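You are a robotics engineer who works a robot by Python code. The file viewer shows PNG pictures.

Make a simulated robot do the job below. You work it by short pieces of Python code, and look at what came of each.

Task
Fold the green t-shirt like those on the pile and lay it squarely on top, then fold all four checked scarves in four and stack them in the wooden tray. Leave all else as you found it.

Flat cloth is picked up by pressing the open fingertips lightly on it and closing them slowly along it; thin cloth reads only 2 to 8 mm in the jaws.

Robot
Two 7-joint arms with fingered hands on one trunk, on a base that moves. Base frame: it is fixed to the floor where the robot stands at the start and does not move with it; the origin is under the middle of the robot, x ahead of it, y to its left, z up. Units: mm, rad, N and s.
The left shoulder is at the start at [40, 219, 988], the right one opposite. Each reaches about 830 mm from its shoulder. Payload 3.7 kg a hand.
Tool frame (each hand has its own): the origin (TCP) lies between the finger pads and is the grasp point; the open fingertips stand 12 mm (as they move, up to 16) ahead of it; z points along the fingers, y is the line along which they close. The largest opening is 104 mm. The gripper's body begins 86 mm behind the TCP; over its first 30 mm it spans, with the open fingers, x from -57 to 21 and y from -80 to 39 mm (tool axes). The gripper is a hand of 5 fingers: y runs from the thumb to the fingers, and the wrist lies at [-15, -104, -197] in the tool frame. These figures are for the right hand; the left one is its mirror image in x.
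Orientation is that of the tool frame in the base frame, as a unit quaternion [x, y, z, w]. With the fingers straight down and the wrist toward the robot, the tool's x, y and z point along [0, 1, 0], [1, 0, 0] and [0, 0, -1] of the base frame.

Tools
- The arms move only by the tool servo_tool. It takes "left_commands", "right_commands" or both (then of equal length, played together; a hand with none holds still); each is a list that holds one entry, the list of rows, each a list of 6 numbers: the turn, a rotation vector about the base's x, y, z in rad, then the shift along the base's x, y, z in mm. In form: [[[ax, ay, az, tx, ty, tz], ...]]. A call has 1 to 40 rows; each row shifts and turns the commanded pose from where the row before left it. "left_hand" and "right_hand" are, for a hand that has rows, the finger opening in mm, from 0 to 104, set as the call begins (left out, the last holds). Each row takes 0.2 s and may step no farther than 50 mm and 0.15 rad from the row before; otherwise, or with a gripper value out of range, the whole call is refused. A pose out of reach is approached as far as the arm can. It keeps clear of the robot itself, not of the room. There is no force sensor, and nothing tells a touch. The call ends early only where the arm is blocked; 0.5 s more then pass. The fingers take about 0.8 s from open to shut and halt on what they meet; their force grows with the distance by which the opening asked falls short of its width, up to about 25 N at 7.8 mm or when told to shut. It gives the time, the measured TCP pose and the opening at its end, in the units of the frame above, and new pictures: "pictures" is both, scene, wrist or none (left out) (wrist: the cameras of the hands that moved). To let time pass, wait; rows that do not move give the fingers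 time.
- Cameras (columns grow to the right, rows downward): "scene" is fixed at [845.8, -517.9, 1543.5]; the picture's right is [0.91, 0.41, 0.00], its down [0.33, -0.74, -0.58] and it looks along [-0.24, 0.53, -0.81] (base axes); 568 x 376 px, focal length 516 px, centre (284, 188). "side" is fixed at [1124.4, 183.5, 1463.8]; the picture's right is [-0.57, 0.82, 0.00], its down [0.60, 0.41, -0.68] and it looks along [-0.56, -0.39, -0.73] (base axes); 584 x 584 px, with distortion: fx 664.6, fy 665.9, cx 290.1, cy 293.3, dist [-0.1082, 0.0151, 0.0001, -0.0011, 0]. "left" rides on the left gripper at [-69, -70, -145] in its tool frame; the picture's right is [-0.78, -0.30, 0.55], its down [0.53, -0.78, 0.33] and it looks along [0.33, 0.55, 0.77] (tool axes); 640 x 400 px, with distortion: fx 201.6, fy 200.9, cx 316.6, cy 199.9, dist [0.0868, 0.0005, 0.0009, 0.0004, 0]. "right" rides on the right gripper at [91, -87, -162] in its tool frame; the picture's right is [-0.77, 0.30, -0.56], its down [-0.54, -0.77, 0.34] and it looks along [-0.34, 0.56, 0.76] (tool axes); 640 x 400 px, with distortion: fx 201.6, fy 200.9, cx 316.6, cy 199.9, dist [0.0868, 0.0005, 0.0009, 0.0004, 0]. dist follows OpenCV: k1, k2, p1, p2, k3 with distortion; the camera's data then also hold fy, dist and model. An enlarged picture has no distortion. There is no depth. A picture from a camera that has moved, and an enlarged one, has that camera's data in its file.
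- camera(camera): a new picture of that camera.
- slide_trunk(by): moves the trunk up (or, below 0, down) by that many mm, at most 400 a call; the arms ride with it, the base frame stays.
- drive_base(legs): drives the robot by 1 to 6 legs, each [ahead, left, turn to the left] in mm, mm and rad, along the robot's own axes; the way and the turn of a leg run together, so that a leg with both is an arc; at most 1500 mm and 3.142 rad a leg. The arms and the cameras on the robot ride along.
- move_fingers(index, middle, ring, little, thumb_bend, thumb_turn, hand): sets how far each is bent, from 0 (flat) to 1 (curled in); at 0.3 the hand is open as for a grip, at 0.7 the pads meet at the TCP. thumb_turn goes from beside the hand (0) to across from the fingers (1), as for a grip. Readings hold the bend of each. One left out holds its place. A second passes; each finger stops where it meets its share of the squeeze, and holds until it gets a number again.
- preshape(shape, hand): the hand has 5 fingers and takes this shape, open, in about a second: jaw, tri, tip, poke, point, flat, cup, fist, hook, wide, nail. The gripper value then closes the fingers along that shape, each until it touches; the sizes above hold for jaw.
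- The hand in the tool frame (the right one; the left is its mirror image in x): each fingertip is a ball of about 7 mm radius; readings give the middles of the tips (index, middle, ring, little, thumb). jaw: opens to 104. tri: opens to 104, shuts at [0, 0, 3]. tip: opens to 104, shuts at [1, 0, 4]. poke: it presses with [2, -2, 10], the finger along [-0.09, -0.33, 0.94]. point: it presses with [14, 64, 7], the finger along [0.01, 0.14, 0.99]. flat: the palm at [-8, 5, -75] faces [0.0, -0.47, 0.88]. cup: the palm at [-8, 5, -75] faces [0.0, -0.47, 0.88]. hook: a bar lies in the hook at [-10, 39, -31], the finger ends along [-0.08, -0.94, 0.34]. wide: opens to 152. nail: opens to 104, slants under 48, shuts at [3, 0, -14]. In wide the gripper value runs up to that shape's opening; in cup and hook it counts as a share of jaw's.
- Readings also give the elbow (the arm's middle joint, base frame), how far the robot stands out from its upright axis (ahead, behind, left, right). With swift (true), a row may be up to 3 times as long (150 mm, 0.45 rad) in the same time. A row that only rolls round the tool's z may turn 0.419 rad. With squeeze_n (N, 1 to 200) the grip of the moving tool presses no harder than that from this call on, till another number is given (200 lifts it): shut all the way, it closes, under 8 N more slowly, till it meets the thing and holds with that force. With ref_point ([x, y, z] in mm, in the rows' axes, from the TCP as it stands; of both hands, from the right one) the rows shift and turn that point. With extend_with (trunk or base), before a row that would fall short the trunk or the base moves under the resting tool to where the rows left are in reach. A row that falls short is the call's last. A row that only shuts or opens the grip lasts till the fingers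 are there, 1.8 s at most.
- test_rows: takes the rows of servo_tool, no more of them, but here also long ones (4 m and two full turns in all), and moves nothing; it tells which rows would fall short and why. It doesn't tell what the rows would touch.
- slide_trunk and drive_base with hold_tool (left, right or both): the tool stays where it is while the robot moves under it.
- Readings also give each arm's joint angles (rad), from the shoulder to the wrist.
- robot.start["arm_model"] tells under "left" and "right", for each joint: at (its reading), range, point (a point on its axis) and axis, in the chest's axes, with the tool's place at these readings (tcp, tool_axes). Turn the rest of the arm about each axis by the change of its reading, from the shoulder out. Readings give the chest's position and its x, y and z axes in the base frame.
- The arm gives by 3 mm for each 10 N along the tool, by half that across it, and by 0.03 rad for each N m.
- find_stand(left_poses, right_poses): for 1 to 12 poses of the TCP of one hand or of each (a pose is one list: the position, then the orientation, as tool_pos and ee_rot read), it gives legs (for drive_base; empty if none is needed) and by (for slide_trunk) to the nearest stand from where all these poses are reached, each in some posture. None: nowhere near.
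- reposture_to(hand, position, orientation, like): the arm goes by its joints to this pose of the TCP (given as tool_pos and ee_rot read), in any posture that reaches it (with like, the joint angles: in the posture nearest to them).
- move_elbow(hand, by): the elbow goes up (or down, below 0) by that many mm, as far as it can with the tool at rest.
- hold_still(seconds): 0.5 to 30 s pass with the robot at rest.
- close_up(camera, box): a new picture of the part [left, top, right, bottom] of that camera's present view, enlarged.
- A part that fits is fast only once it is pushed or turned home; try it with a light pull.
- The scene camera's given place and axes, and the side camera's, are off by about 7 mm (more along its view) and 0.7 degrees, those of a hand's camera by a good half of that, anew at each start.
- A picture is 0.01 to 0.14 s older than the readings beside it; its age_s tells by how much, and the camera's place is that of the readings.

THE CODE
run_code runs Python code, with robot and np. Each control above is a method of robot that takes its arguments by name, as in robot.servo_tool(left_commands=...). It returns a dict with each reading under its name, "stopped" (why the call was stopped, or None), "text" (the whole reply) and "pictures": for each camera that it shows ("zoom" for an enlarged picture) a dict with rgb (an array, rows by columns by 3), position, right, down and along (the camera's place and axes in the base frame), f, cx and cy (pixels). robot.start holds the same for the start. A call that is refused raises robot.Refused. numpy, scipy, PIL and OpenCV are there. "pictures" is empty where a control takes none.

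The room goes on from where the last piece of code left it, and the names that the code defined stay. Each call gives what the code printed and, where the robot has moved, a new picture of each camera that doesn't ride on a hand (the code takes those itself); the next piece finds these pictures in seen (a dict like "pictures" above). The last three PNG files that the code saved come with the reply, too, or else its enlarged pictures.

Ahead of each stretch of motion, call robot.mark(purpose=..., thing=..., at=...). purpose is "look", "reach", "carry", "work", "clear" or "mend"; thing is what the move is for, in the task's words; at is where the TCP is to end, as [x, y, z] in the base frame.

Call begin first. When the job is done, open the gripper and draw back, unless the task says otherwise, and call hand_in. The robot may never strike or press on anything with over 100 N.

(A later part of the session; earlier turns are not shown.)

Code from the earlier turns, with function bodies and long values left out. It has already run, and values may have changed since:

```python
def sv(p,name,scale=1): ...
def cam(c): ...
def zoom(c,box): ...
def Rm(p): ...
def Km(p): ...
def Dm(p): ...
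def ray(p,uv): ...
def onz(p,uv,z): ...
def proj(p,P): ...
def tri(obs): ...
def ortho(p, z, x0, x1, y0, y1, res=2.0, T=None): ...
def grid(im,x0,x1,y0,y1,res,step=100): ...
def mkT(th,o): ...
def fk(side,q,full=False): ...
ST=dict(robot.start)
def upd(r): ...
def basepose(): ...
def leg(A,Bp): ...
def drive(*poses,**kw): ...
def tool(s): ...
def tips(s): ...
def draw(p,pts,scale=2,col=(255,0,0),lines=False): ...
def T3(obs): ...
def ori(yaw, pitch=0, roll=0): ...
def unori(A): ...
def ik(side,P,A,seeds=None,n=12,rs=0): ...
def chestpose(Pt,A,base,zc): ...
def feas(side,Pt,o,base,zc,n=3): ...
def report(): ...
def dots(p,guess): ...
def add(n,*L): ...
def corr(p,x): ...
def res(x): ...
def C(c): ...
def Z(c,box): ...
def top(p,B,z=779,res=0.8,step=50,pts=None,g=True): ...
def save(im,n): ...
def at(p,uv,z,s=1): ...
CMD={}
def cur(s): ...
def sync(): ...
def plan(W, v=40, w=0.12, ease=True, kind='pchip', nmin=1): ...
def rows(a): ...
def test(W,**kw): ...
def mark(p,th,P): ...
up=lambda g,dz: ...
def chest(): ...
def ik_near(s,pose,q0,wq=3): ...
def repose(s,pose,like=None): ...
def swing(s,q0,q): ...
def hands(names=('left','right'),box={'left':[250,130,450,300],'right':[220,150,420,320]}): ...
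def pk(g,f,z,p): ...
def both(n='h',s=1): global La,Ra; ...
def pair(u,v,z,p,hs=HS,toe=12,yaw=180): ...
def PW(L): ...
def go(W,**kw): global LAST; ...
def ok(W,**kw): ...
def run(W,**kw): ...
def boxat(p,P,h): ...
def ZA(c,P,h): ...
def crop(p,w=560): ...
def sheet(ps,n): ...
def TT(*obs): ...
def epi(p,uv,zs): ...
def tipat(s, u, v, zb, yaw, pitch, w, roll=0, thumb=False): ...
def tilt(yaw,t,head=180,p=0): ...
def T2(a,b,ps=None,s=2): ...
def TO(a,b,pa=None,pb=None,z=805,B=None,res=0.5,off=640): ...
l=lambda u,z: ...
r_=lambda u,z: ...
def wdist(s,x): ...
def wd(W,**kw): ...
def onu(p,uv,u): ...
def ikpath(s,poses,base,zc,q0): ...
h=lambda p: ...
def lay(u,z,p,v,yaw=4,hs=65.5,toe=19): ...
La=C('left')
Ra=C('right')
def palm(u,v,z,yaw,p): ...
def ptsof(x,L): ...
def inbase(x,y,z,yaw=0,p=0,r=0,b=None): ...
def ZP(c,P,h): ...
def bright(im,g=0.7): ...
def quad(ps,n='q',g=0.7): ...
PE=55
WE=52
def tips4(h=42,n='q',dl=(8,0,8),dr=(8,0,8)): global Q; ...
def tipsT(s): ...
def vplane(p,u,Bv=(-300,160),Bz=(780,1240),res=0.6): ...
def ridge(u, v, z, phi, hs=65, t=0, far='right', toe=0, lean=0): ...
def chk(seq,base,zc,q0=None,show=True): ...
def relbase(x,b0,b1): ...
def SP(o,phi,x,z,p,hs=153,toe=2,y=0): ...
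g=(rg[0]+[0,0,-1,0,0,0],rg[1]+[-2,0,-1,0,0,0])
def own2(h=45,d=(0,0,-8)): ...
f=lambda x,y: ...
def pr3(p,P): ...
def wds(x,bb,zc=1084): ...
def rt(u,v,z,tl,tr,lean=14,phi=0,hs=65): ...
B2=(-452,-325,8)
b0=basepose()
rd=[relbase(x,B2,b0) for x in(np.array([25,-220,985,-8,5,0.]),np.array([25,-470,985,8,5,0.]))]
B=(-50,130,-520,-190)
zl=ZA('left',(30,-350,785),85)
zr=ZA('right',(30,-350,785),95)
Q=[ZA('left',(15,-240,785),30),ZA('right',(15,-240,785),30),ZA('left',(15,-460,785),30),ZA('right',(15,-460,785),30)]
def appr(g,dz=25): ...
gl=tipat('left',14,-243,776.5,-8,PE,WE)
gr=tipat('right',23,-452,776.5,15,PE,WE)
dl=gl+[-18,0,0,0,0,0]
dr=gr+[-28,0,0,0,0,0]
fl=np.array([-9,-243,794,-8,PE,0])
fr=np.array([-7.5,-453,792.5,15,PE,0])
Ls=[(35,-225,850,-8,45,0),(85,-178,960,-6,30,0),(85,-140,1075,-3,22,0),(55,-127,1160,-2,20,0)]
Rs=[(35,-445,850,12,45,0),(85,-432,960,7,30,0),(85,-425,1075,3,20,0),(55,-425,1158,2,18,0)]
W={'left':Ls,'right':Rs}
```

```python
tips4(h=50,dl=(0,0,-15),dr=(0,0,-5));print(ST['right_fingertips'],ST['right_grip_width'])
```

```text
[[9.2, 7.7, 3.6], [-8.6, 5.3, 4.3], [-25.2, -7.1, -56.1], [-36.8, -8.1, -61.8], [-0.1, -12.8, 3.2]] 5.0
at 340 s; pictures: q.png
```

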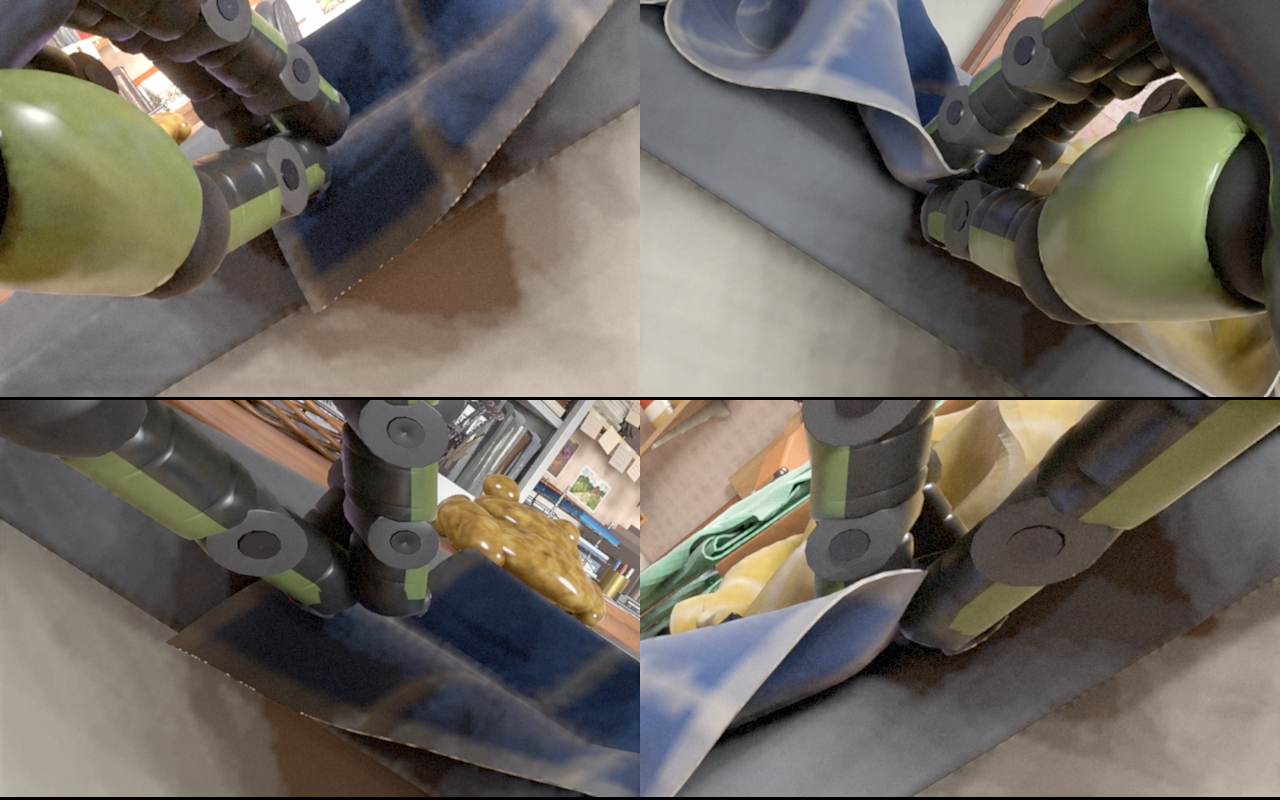

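```python
print(TT((Q[0],(317,313)),(Q[2],(167,243))),TT((Q[0],(455,205)),(Q[2],(343,324))),TT((Q[0],(425,92)),(Q[2],(440,272))))
print(TT((Q[1],(335,172)),(Q[3],(286,171))))
print(tipsT('left'),tipsT('right'))
```

```text
(array([ -15.5, -229.5,  756.5]), [2.1, 2.1]) (array([ -16.6, -271.1,  762.5]), [1.5, 1.5]) (array([ -13.4, -279.4,  785.1]), [2.7, 2.7])
(array([  -4.4, -452.9,  795.1]), [0.6, 0.6])
[[  -4. -253.  795.]
 [  -2. -235.  794.]
 [ -12. -242.  784.]] [[  -3. -443.  796.]
 [   1. -460.  794.]
 [ -12. -455.  780.]]
at 340 s; pictures: none, as the robot has not moved
```

```python
g2=tipat('left',6,-245,776.5,-8,PE,WE)
mark('mend','blue checked scarf',g2)
robot_r=CMD['right']+[0,0,4,0,0,0]
run({'left':[CMD['left']+[-6,0,-8,0,0,0],g2],'right':[robot_r,robot_r]},grip={'left':WE,'right':0},v=9,ease=False)
tips4(h=42,dr=(0,0,0));print(tipsT('left'),tipsT('right'))
```

```text
left [ -16.3 -244.4  763.    -7.7   55.2   -0.4] err [ 0.3 -0.1  1.1  0.3  0.2 -0.4] w 51.4 t 341.1
right [  -7.6 -453.5  796.4   14.9   55.     0.4] err [-0.1 -0.5 -0.1 -0.1 -0.   0.4] w 0.0 t 341.1
[[   6. -256.  789.]
 [   7. -239.  789.]
 [ -33. -242.  734.]] [[  -8. -443.  795.]
 [  -1. -461.  796.]
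 [ -10. -454.  789.]]
at 342 s; pictures: scene, side, q.png
```

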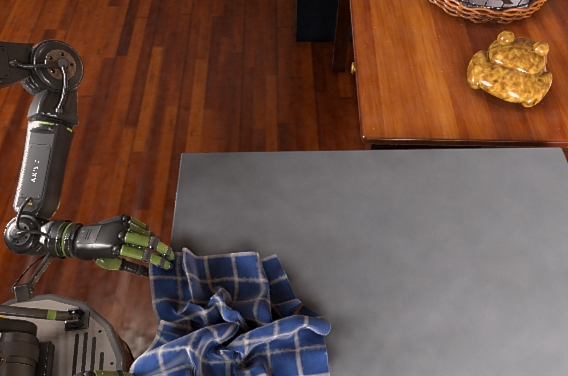

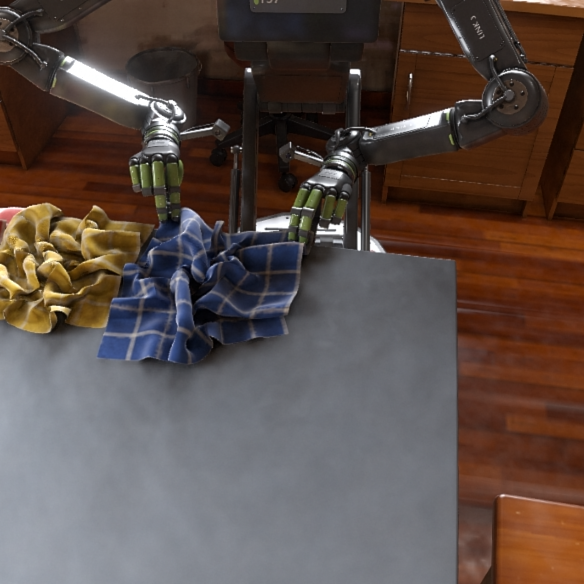

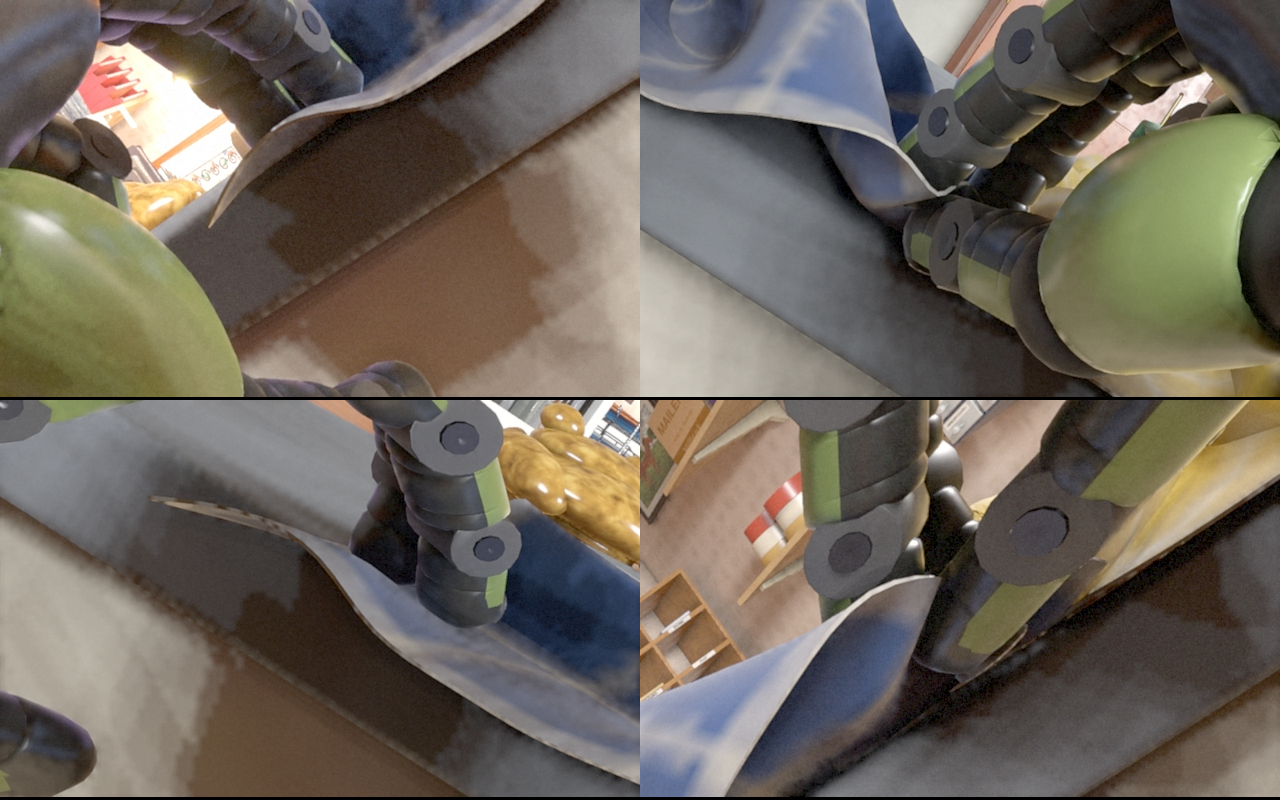

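```python
g3=tipat('left',4,-245,777.5,-8,PE,20)
fl=np.array([-13,-244,790,-8,PE,0])
mark('mend','blue checked scarf',fl)
run({'left':[g3]},grip=20,sq=7,v=12,ease=False)
run({'left':[fl]},grip=0,sq=7,hold=3,v=16,ease=False)
tips4(h=36,dl=(0,0,0),dr=(0,0,0));print(tipsT('left'))
```

```text
left [  -9.5 -245.5  775.4   -7.7   54.9   -0.4] err [-0.   0.1 -0.6  0.3 -0.1 -0.4] w 27.9 t 342.5
left [ -12.2 -243.2  789.7   -7.7   54.9   -0.4] err [ 0.8  0.8 -0.3  0.3 -0.1 -0.4] w 9.4 t 344.1
[[  -6. -252.  796.]
 [  -4. -236.  796.]
 [ -14. -244.  784.]]
at 344 s; pictures: scene, side, q.png
```

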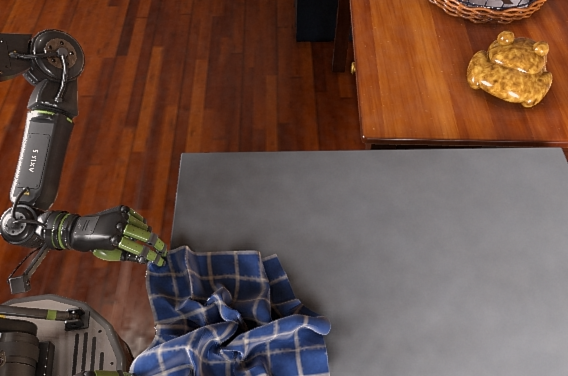

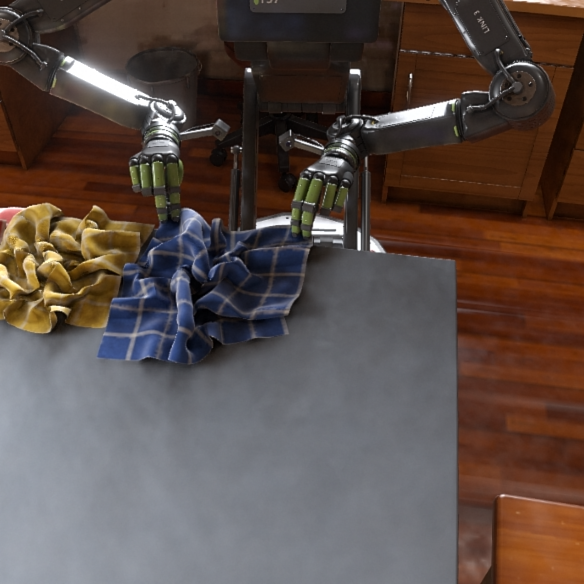

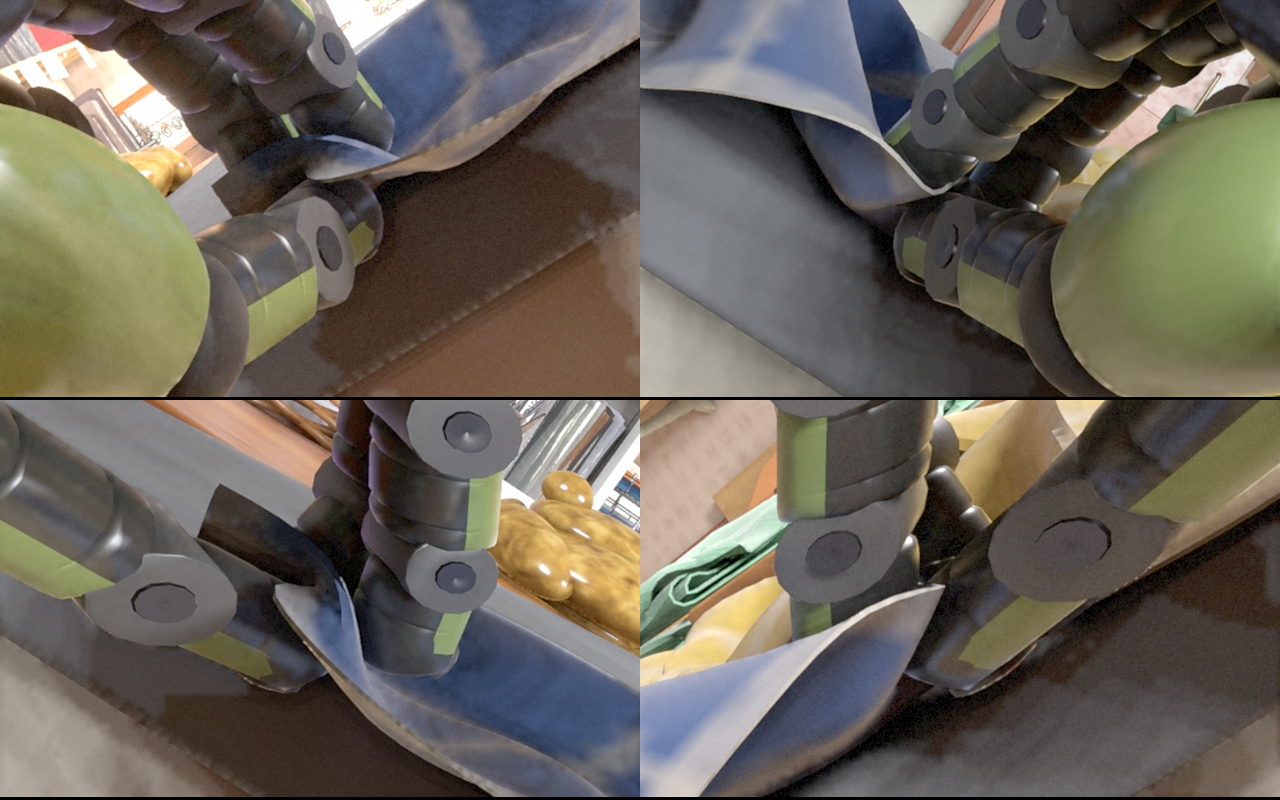

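```python
mark('work','blue checked scarf',Ls[-1])
run({'left':[CMD['left']+[3,0,8,0,0,0]]+Ls,'right':[CMD['right']+[3,0,8,0,0,0]]+Rs},grip=0,sq=10,v=30)
both();a=C('scene');b=C('side')
save(vplane(b,55,Bv=(-520,-40),Bz=(760,1200)),'o')
```

```text
left [  54.9 -127.3 1160.2   -2.2   20.1    0.3] err [-0.1 -0.3  0.2 -0.2  0.1  0.3] w 5.0 t 348.8
right [  54.6 -425.8 1157.8    1.8   18.     0.1] err [-0.4 -0.8 -0.2 -0.2  0.   0.1] w 0.0 t 348.8
at 351 s; pictures: scene, side, h.png, o.png
```

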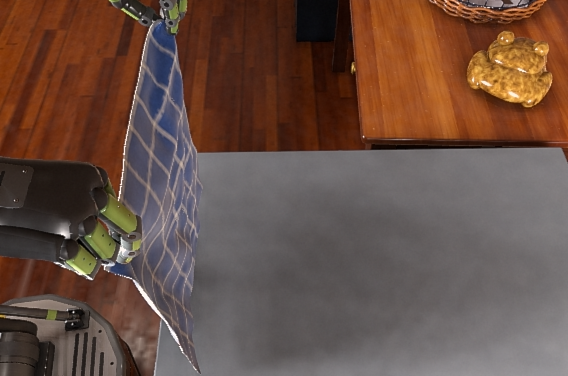

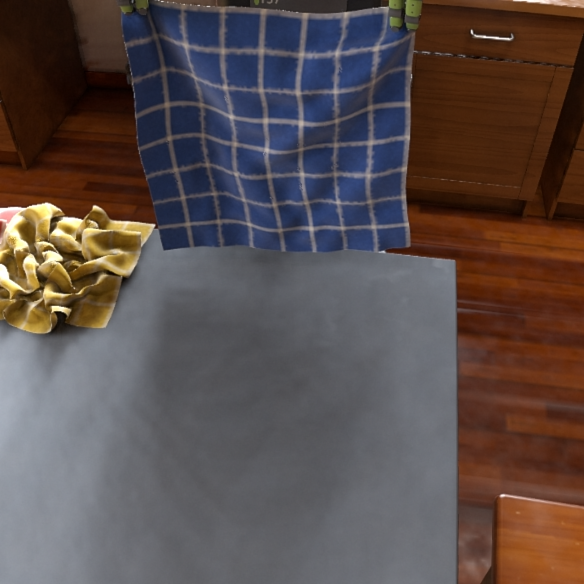

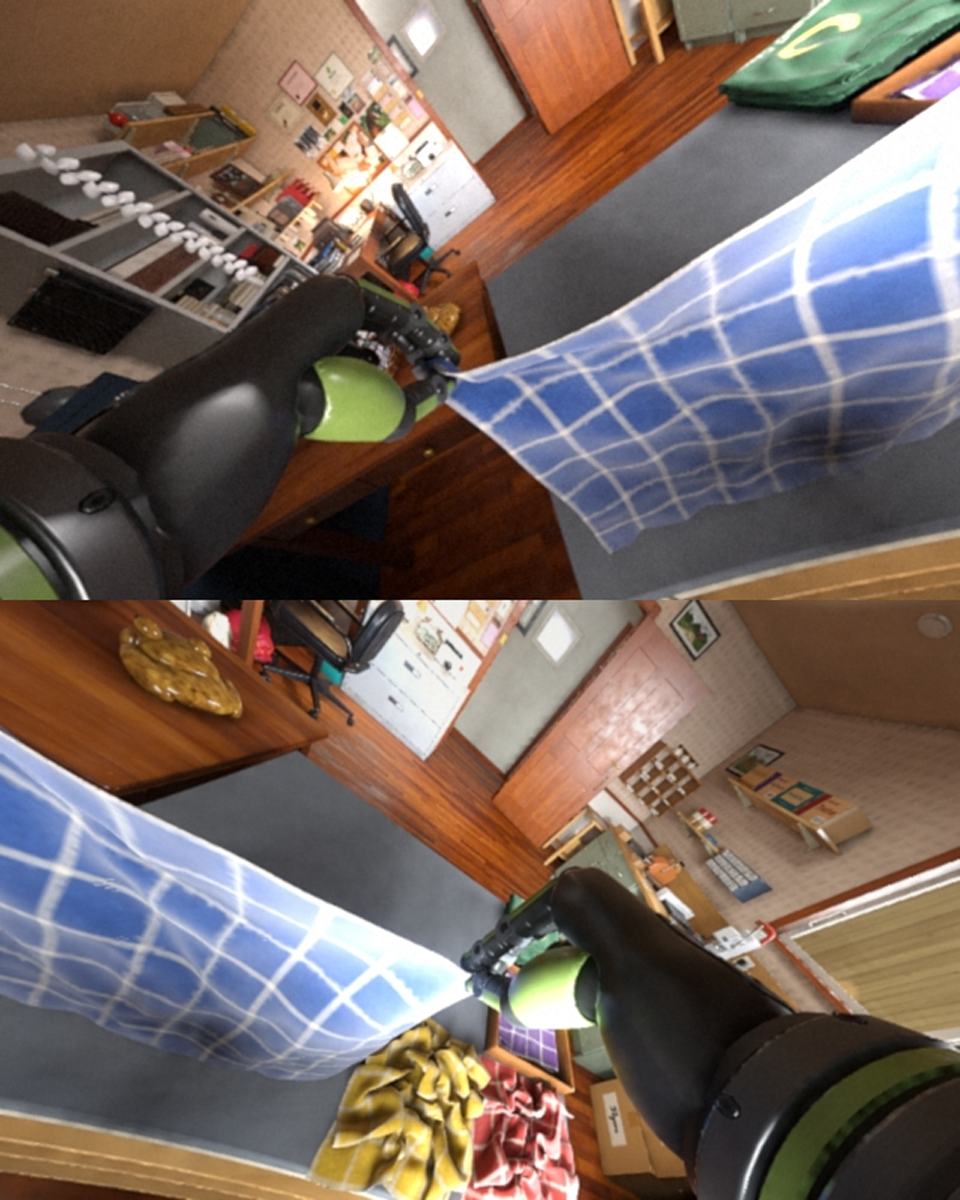

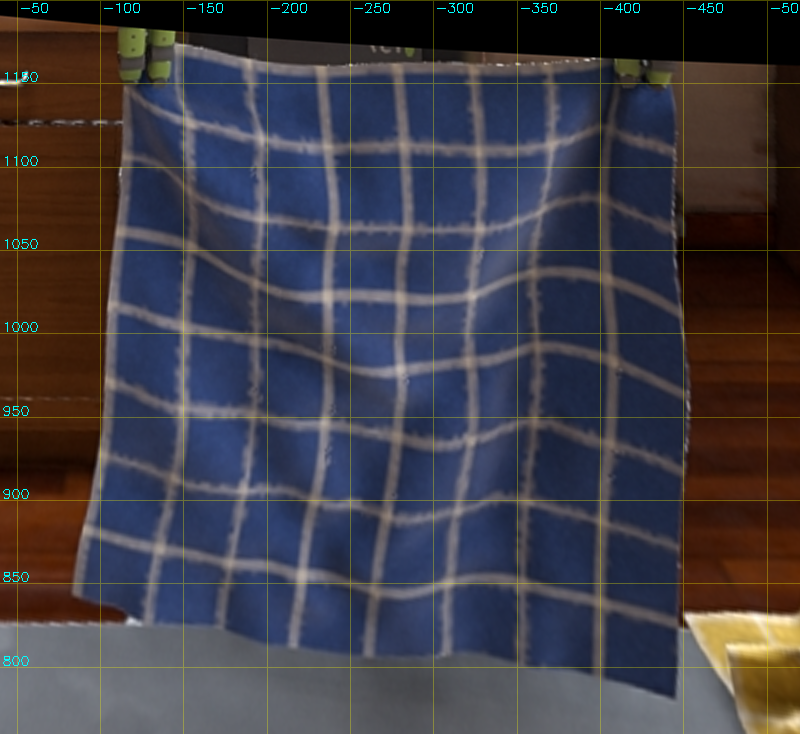

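```python
print('BL',TT((La,f(611,553)),(b,(410,246))))
print('BR',TT((a,(200,373)),(b,(163,249))))
Q=[ZA('left',cur('left')[:3]+[0,0,-10],45),ZA('right',cur('right')[:3]+[0,0,-10],45),ZA('scene',cur('right')[:3]+[0,0,-20],45),ZA('scene',cur('left')[:3]+[0,0,-20],35)];quad(Q,'q',0.8)
```

```text
BL (array([ 30. , -79. , 821.6]), [1.9, 1.9])
BR (array([  78.4, -433.7,  806.6]), [0.5, 0.5])
at 351 s; pictures: q.png
```

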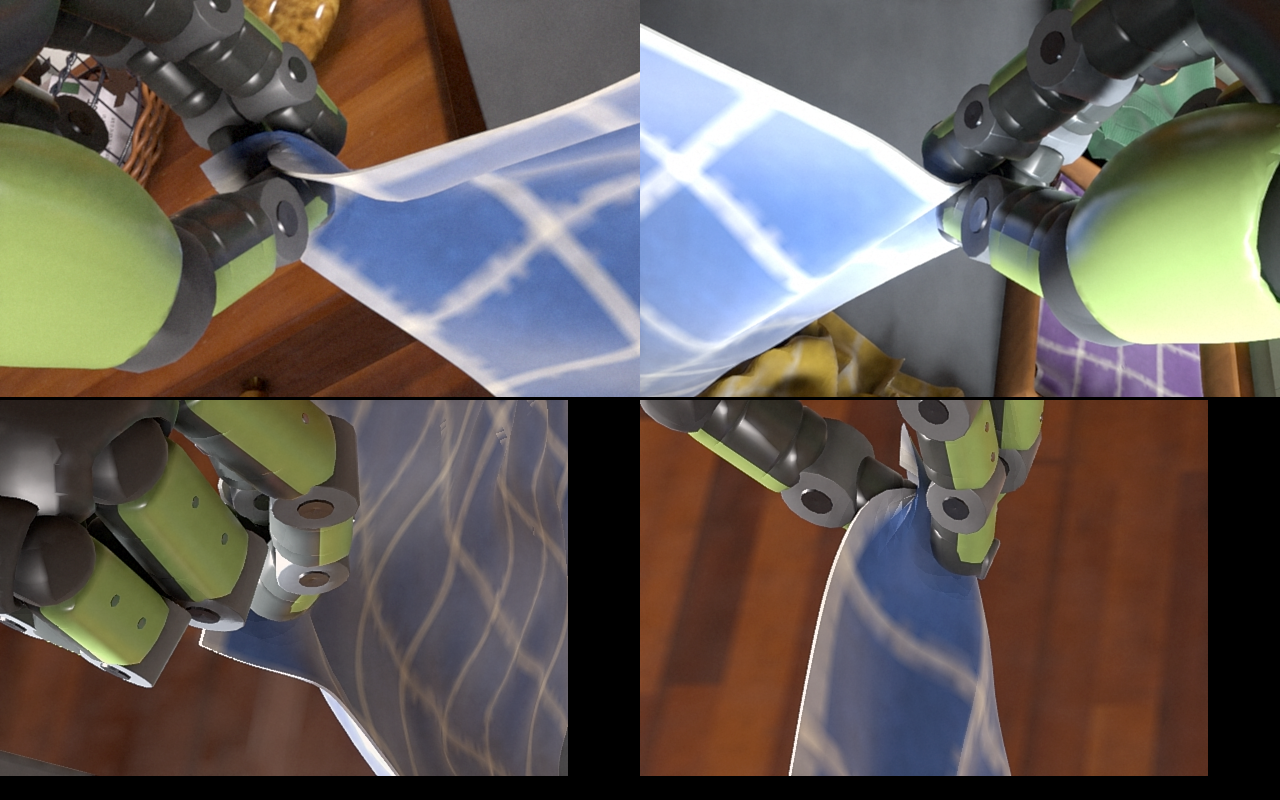

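```python
def SQ(o,phi,x,h,p,hs,dL=0,xL=0,y=0,toe=2):
    l,r=SP(o,phi,x,778+h,p,hs,toe,y);l[2]+=1+dL;l[0]+=xL;return l,r
o2=(40,-274);hs=149;dL=-16
L=[SQ(o2,0,-16,372,18,hs,dL*0.7),SQ(o2,0,-18,351,18,hs,dL),SQ(o2,0,25,325,20,hs,dL),SQ(o2,0,95,268,24,hs,dL),SQ(o2,0,160,210,28,hs,dL),SQ(o2,0,203,171,30,hs,dL)]
W=PW(L);wd(W,v=24)
mark('work','blue checked scarf',L[-1][0])
run(W,v=24)
a=C('scene');b=C('side');B=(-20,300,-500,-50)
save(np.vstack([top(a,B,z=780,res=0.6),top(b,B,z=780,res=0.6)]),'o')
```

```text
left wrist dist 356 495
right wrist dist 326 445
left [ 243.8 -124.3  935.4   -2.2   29.9    0. ] err [ 0.8  0.7 -0.6 -0.2 -0.1  0. ] w 5.0 t 355.6
right [ 243.3 -424.1  949.1    1.9   29.9    0.2] err [ 0.3 -1.1  0.1 -0.1 -0.1  0.2] w 0.0 t 355.6
at 356 s; pictures: scene, side, o.png
```

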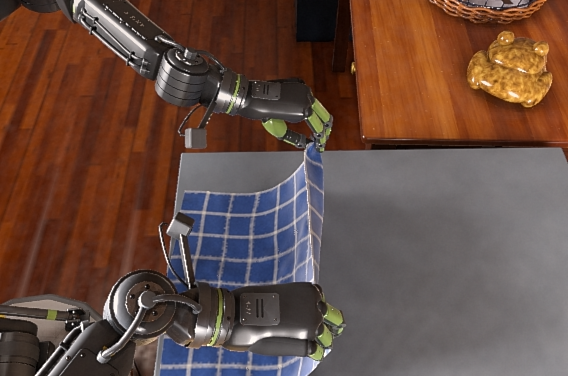

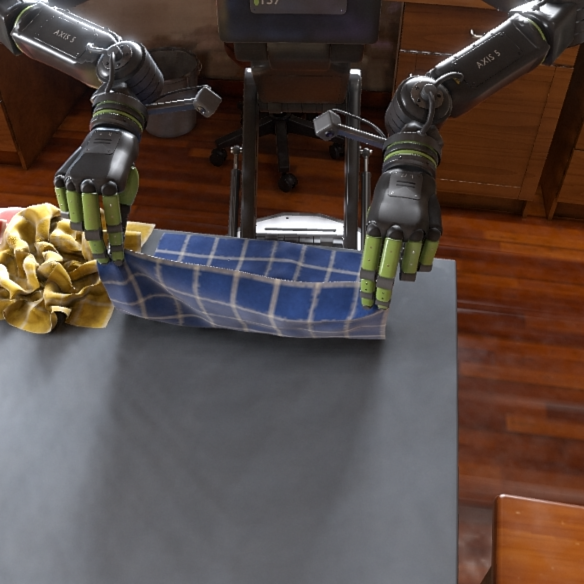

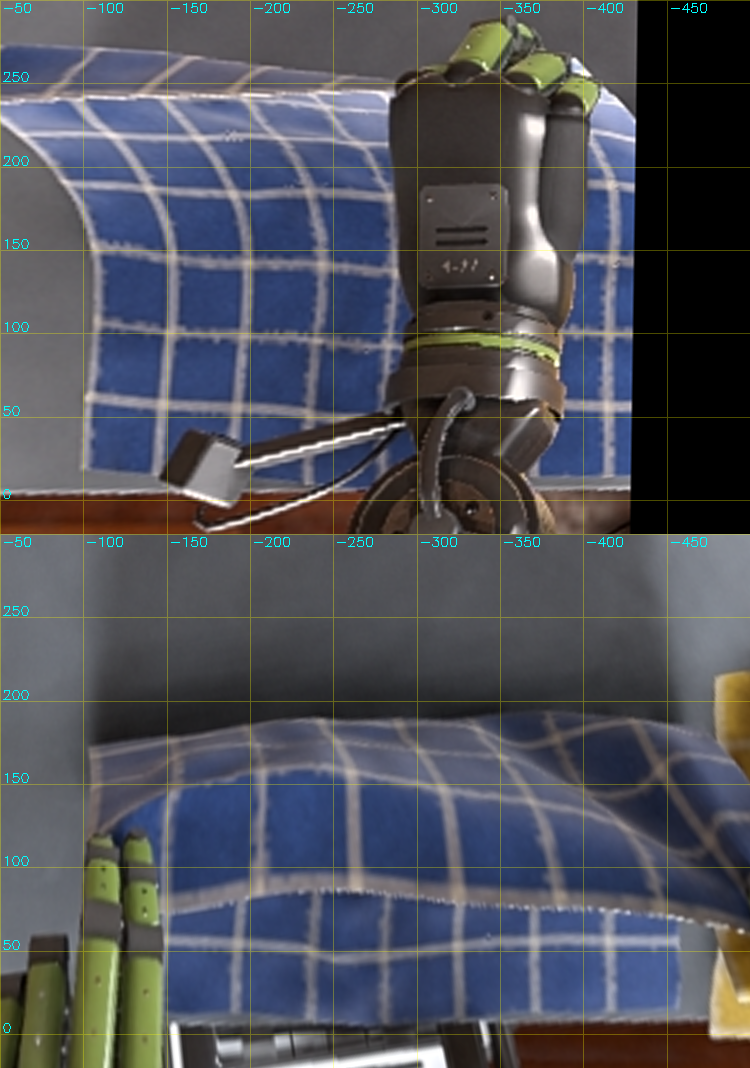

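```python
o2=(14,-275);hs=151
L=[SQ(o2,-0.5,190,165,28,150,dL),SQ(o2,-0.5,138,148,26,hs,dL),SQ(o2,-0.5,82,95,25,hs,-12,4),SQ(o2,-0.5,44,56,26,hs,-6,10)]
mark('work','blue checked scarf',L[-1][0])
run(PW(L),v=24)
both();a=C('scene');b=C('side');B=(-30,230,-500,-50)
save(np.vstack([top(a,B,z=780,res=0.6),top(b,B,z=780,res=0.6)]),'o')
save(np.vstack([bright(top(La,B,z=780,res=0.6)),bright(top(Ra,B,z=780,res=0.6))]),'p')
```

```text
left [  69.2 -123.3  830.5   -2.2   25.6   -0.2] err [-0.1  1.1 -0.5  0.3 -0.4 -0.2] w 5.0 t 358.5
right [  57.1 -426.5  834.6    1.5   25.9    0.2] err [ 0.5 -0.1  0.6  0.  -0.1  0.2] w 0.0 t 358.5
at 359 s; pictures: scene, side, h.png, o.png, p.png
```

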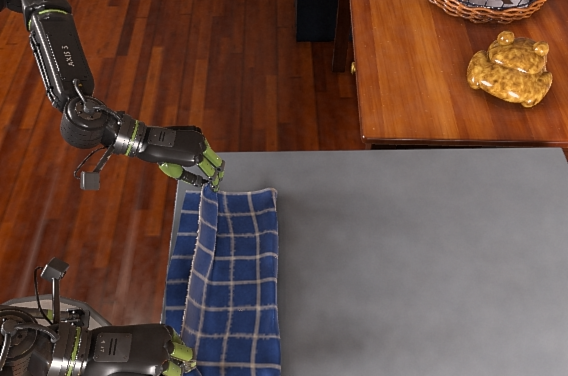

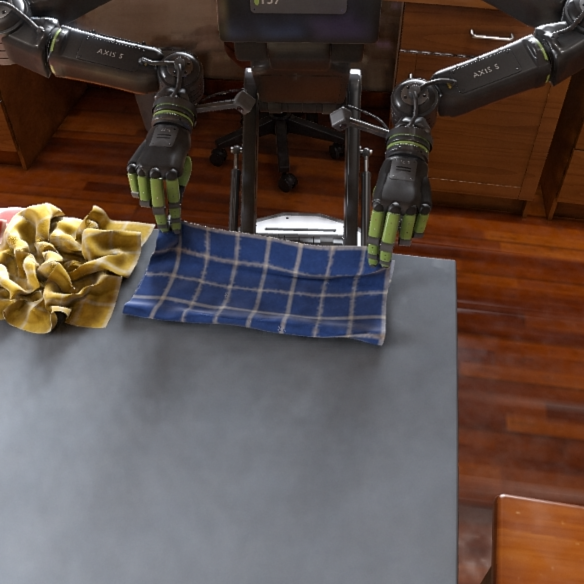

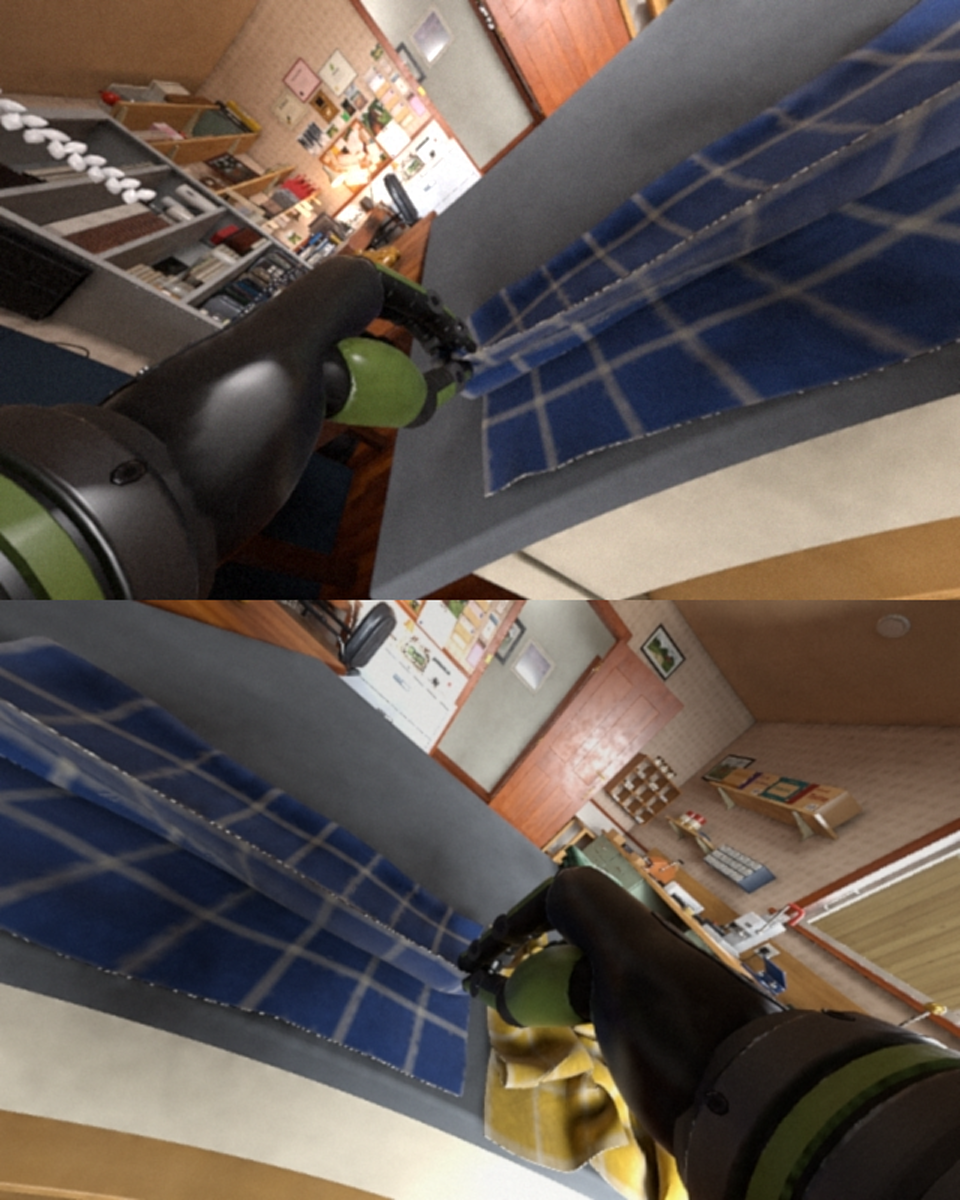

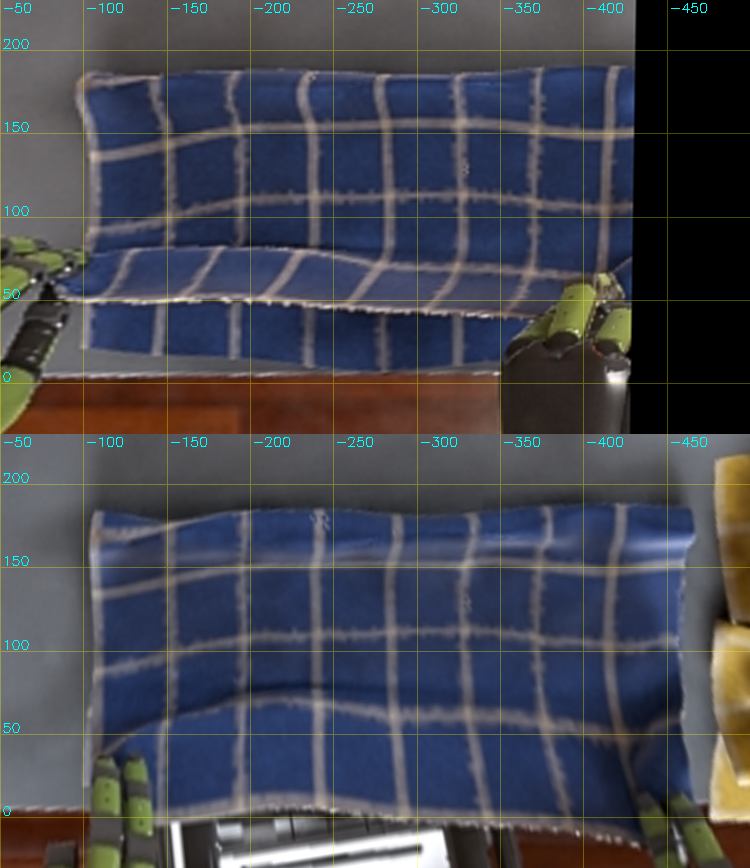

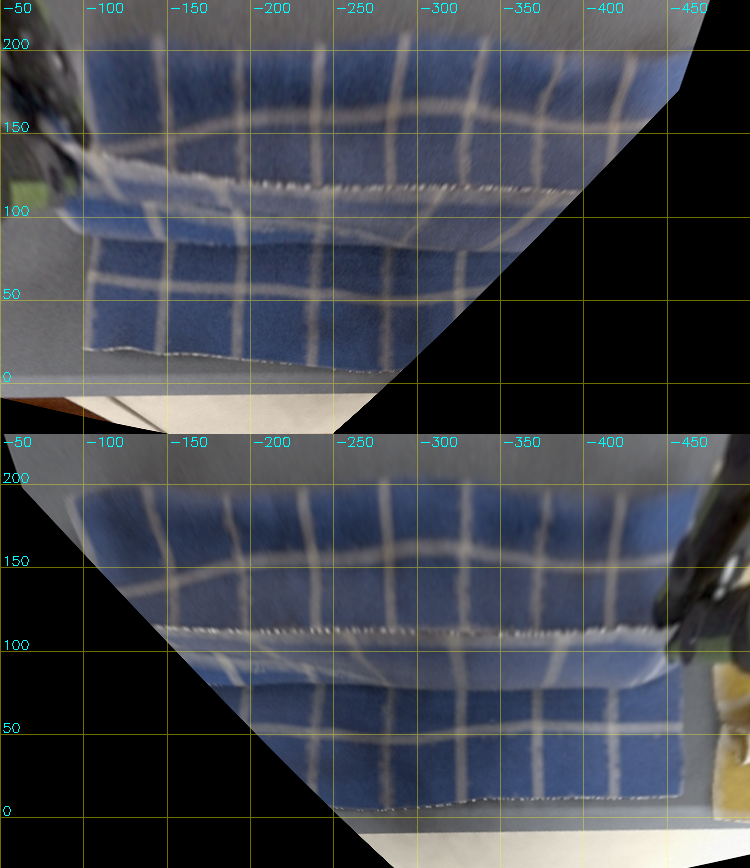

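```python
e=(np.array([50,-123,802,-2,27,0.]),np.array([17,-428,798,1.5,27,0.]))
mark('work','blue checked scarf',e[0])
run(PW([e]),v=18)
l0,r0=e
mark('clear','blue checked scarf',l0+[-20,0,90,0,0,0])
run({'left':[l0+[-16,0,6,0,-3,0]],'right':[r0+[-12,0,6,0,-3,0]]},grip=30,hold=1,v=8,ease=False)
run({'left':[l0+[-32,0,30,0,-8,0],np.array([25,-140,912,-28,6,2.])],'right':[r0+[-20,0,32,0,-8,0],np.array([65,-410,915,32,5,-2.])]},v=30)
both();a=C('scene');b=C('side')
save(np.vstack([top(a,B,z=780,res=0.6),top(b,B,z=780,res=0.6)]),'o')
save(np.vstack([bright(top(La,B,z=780,res=0.6)),bright(top(Ra,B,z=780,res=0.6))]),'p')
```

```text
left [  49.8 -122.2  802.    -1.8   27.    -0.3] err [-0.2  0.8  0.   0.2  0.  -0.3] w 5.0 t 360.0
right [  16.9 -427.6  797.9    1.6   26.7    0. ] err [-0.1  0.4 -0.1  0.1 -0.3  0. ] w 0.0 t 360.0
left [  34.4 -121.6  808.2   -2.    24.     0.2] err [0.4 1.4 0.2 0.  0.  0.2] w 30.7 t 361.3
right [   5.1 -428.3  804.5    1.5   24.1    0.2] err [ 0.1 -0.3  0.5 -0.   0.1  0.2] w 31.3 t 361.3
left [  25.3 -139.2  911.6  -27.9    6.2    1.9] err [ 0.3  0.8 -0.4  0.1  0.2 -0.1] w 30.7 t 363.9
right [  65.4 -410.6  914.6   32.1    5.1   -1.7] err [ 0.4 -0.6 -0.4  0.1  0.1  0.3] w 31.1 t 363.9
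at 364 s; pictures: scene, side, h.png, o.png, p.png
```

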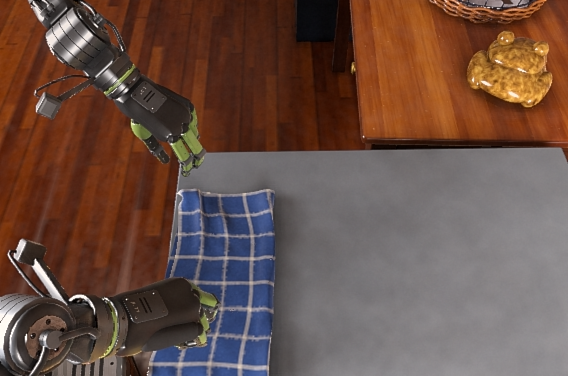

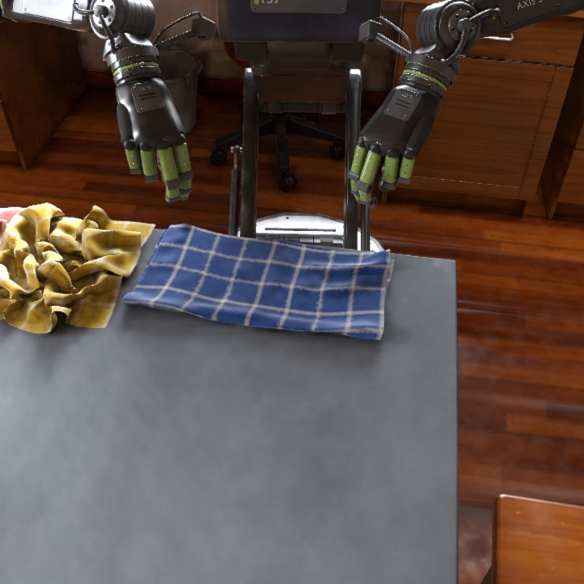

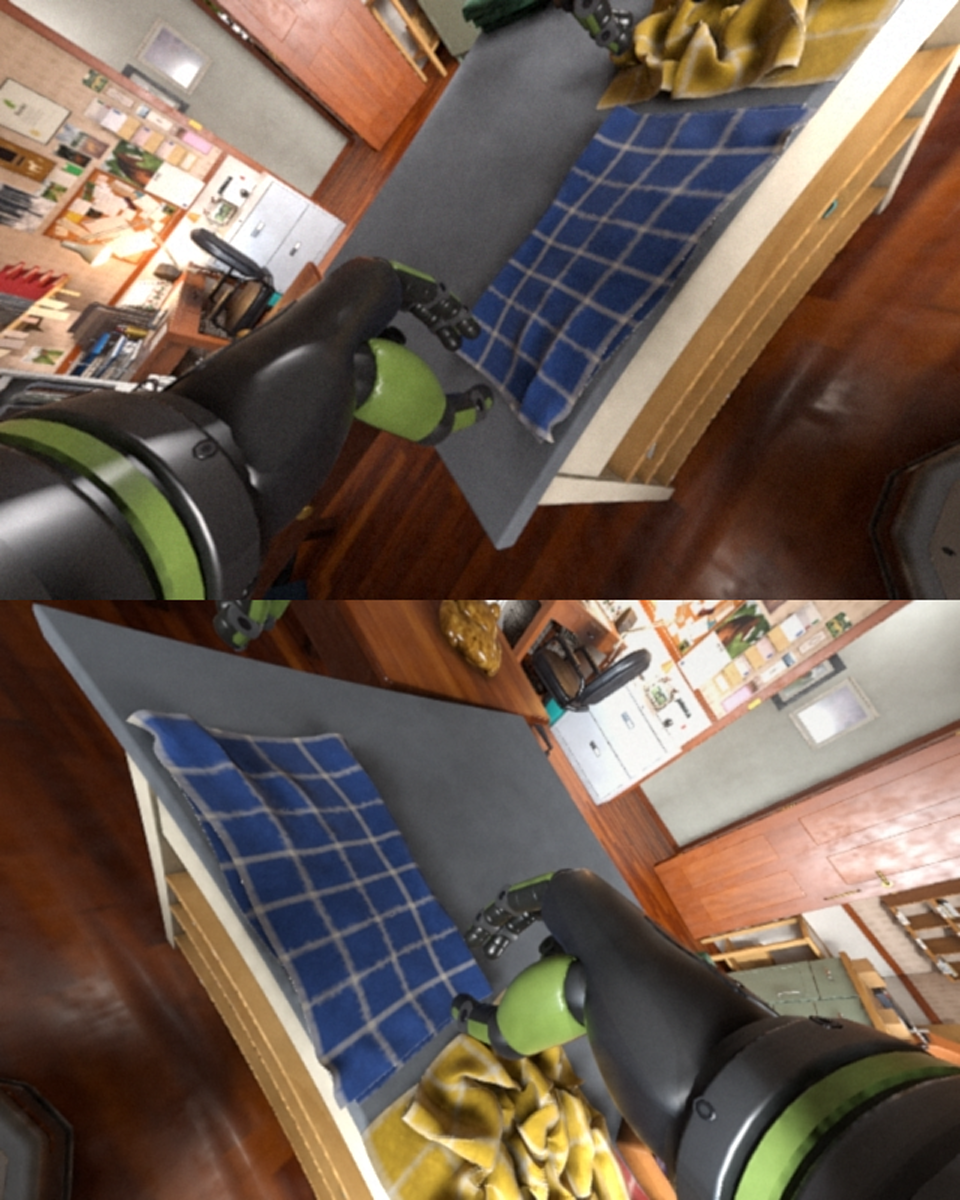

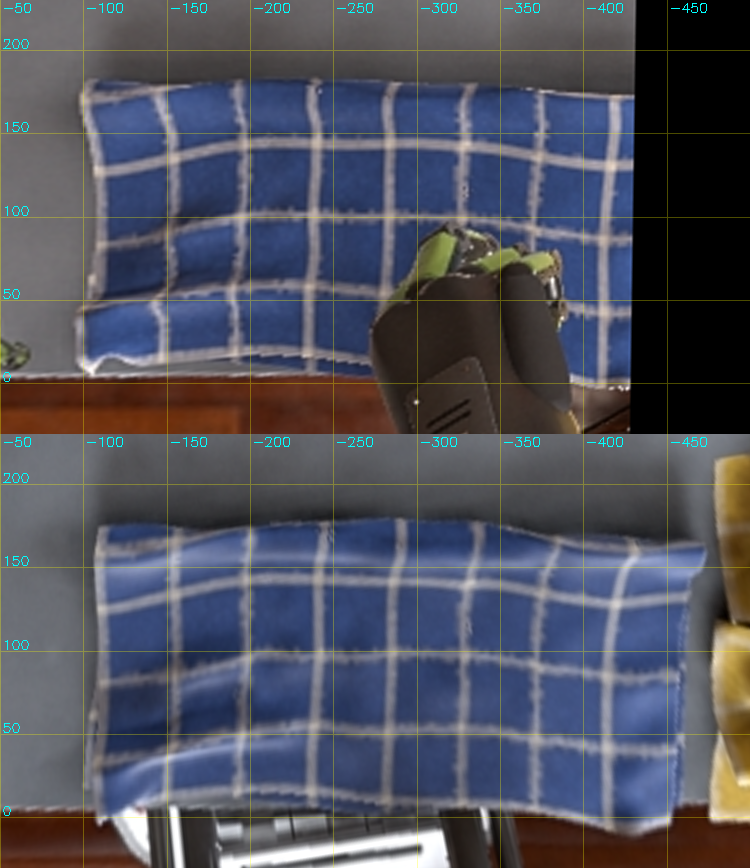

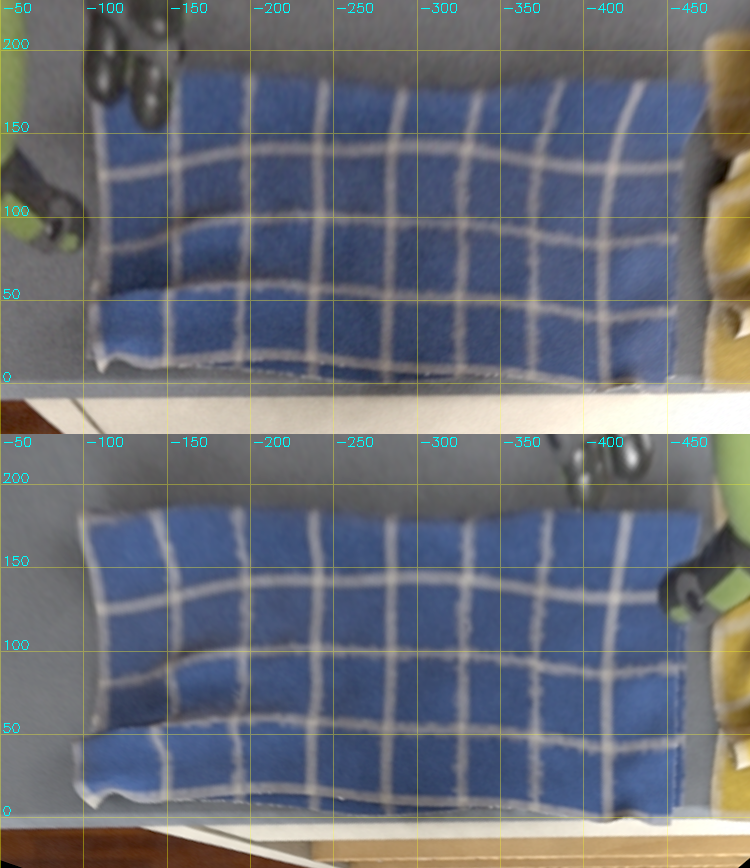

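```python
def ridgepick(u,v,phi,name,lean=4,hs=65):
    global g
    g=ridge(u,v,788,phi,hs=hs,lean=lean)
    mid=(g[0]+[-3,48,85,22,0,-1],g[1]+[-24,-55,90,-20,0,1])
    W=PW([mid,(up(g[0],22),up(g[1],22)),g]);wd(W)
    if not ok(W): raise RuntimeError('reach')
    mark('reach',name,g[0])
    run(PW([mid,(up(g[0],16),up(g[1],16))]),grip=40,v=34,w=0.14)
    run(PW([g]),v=10,ease=False)
    q1=own2()
    run(PW([g]),grip=0,sq=7,hold=4)
    quad(q1+own2(),'q',0.65);both()
ridgepick(94,-281.5,-1.6,'blue checked scarf')
```

```text
left wrist dist 359 489
right wrist dist 352 566
left [  29.9 -279.   806.8  268.5    0.2    3.9] err [ 0.8  0.7 -0.2  0.1  0.2 -0.1] w 39.7 t 366.9
right [ 159.1 -284.   803.2   88.4    0.3   -3.8] err [ 0.2 -0.7 -0.8 -0.   0.3  0.2] w 40.1 t 366.9
left [  29.3 -279.7  792.9  268.5    0.4    4.1] err [ 0.3 -0.   1.9  0.1  0.4  0.1] w 39.9 t 367.7
right [ 159.8 -284.1  789.9   88.3    0.4   -3.9] err [ 0.8 -0.7  1.9 -0.1  0.4  0.1] w 40.3 t 367.7
left [  29.6 -280.   793.3  268.5    0.5    4. ] err [ 0.6 -0.3  2.3  0.1  0.5 -0. ] w 4.6 t 369.2
right [ 159.7 -283.6  790.4   88.3    0.4   -3.9] err [ 0.8 -0.3  2.4 -0.1  0.4  0.1] w 7.3 t 369.2
at 370 s; pictures: scene, side, q.png, h.png
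```

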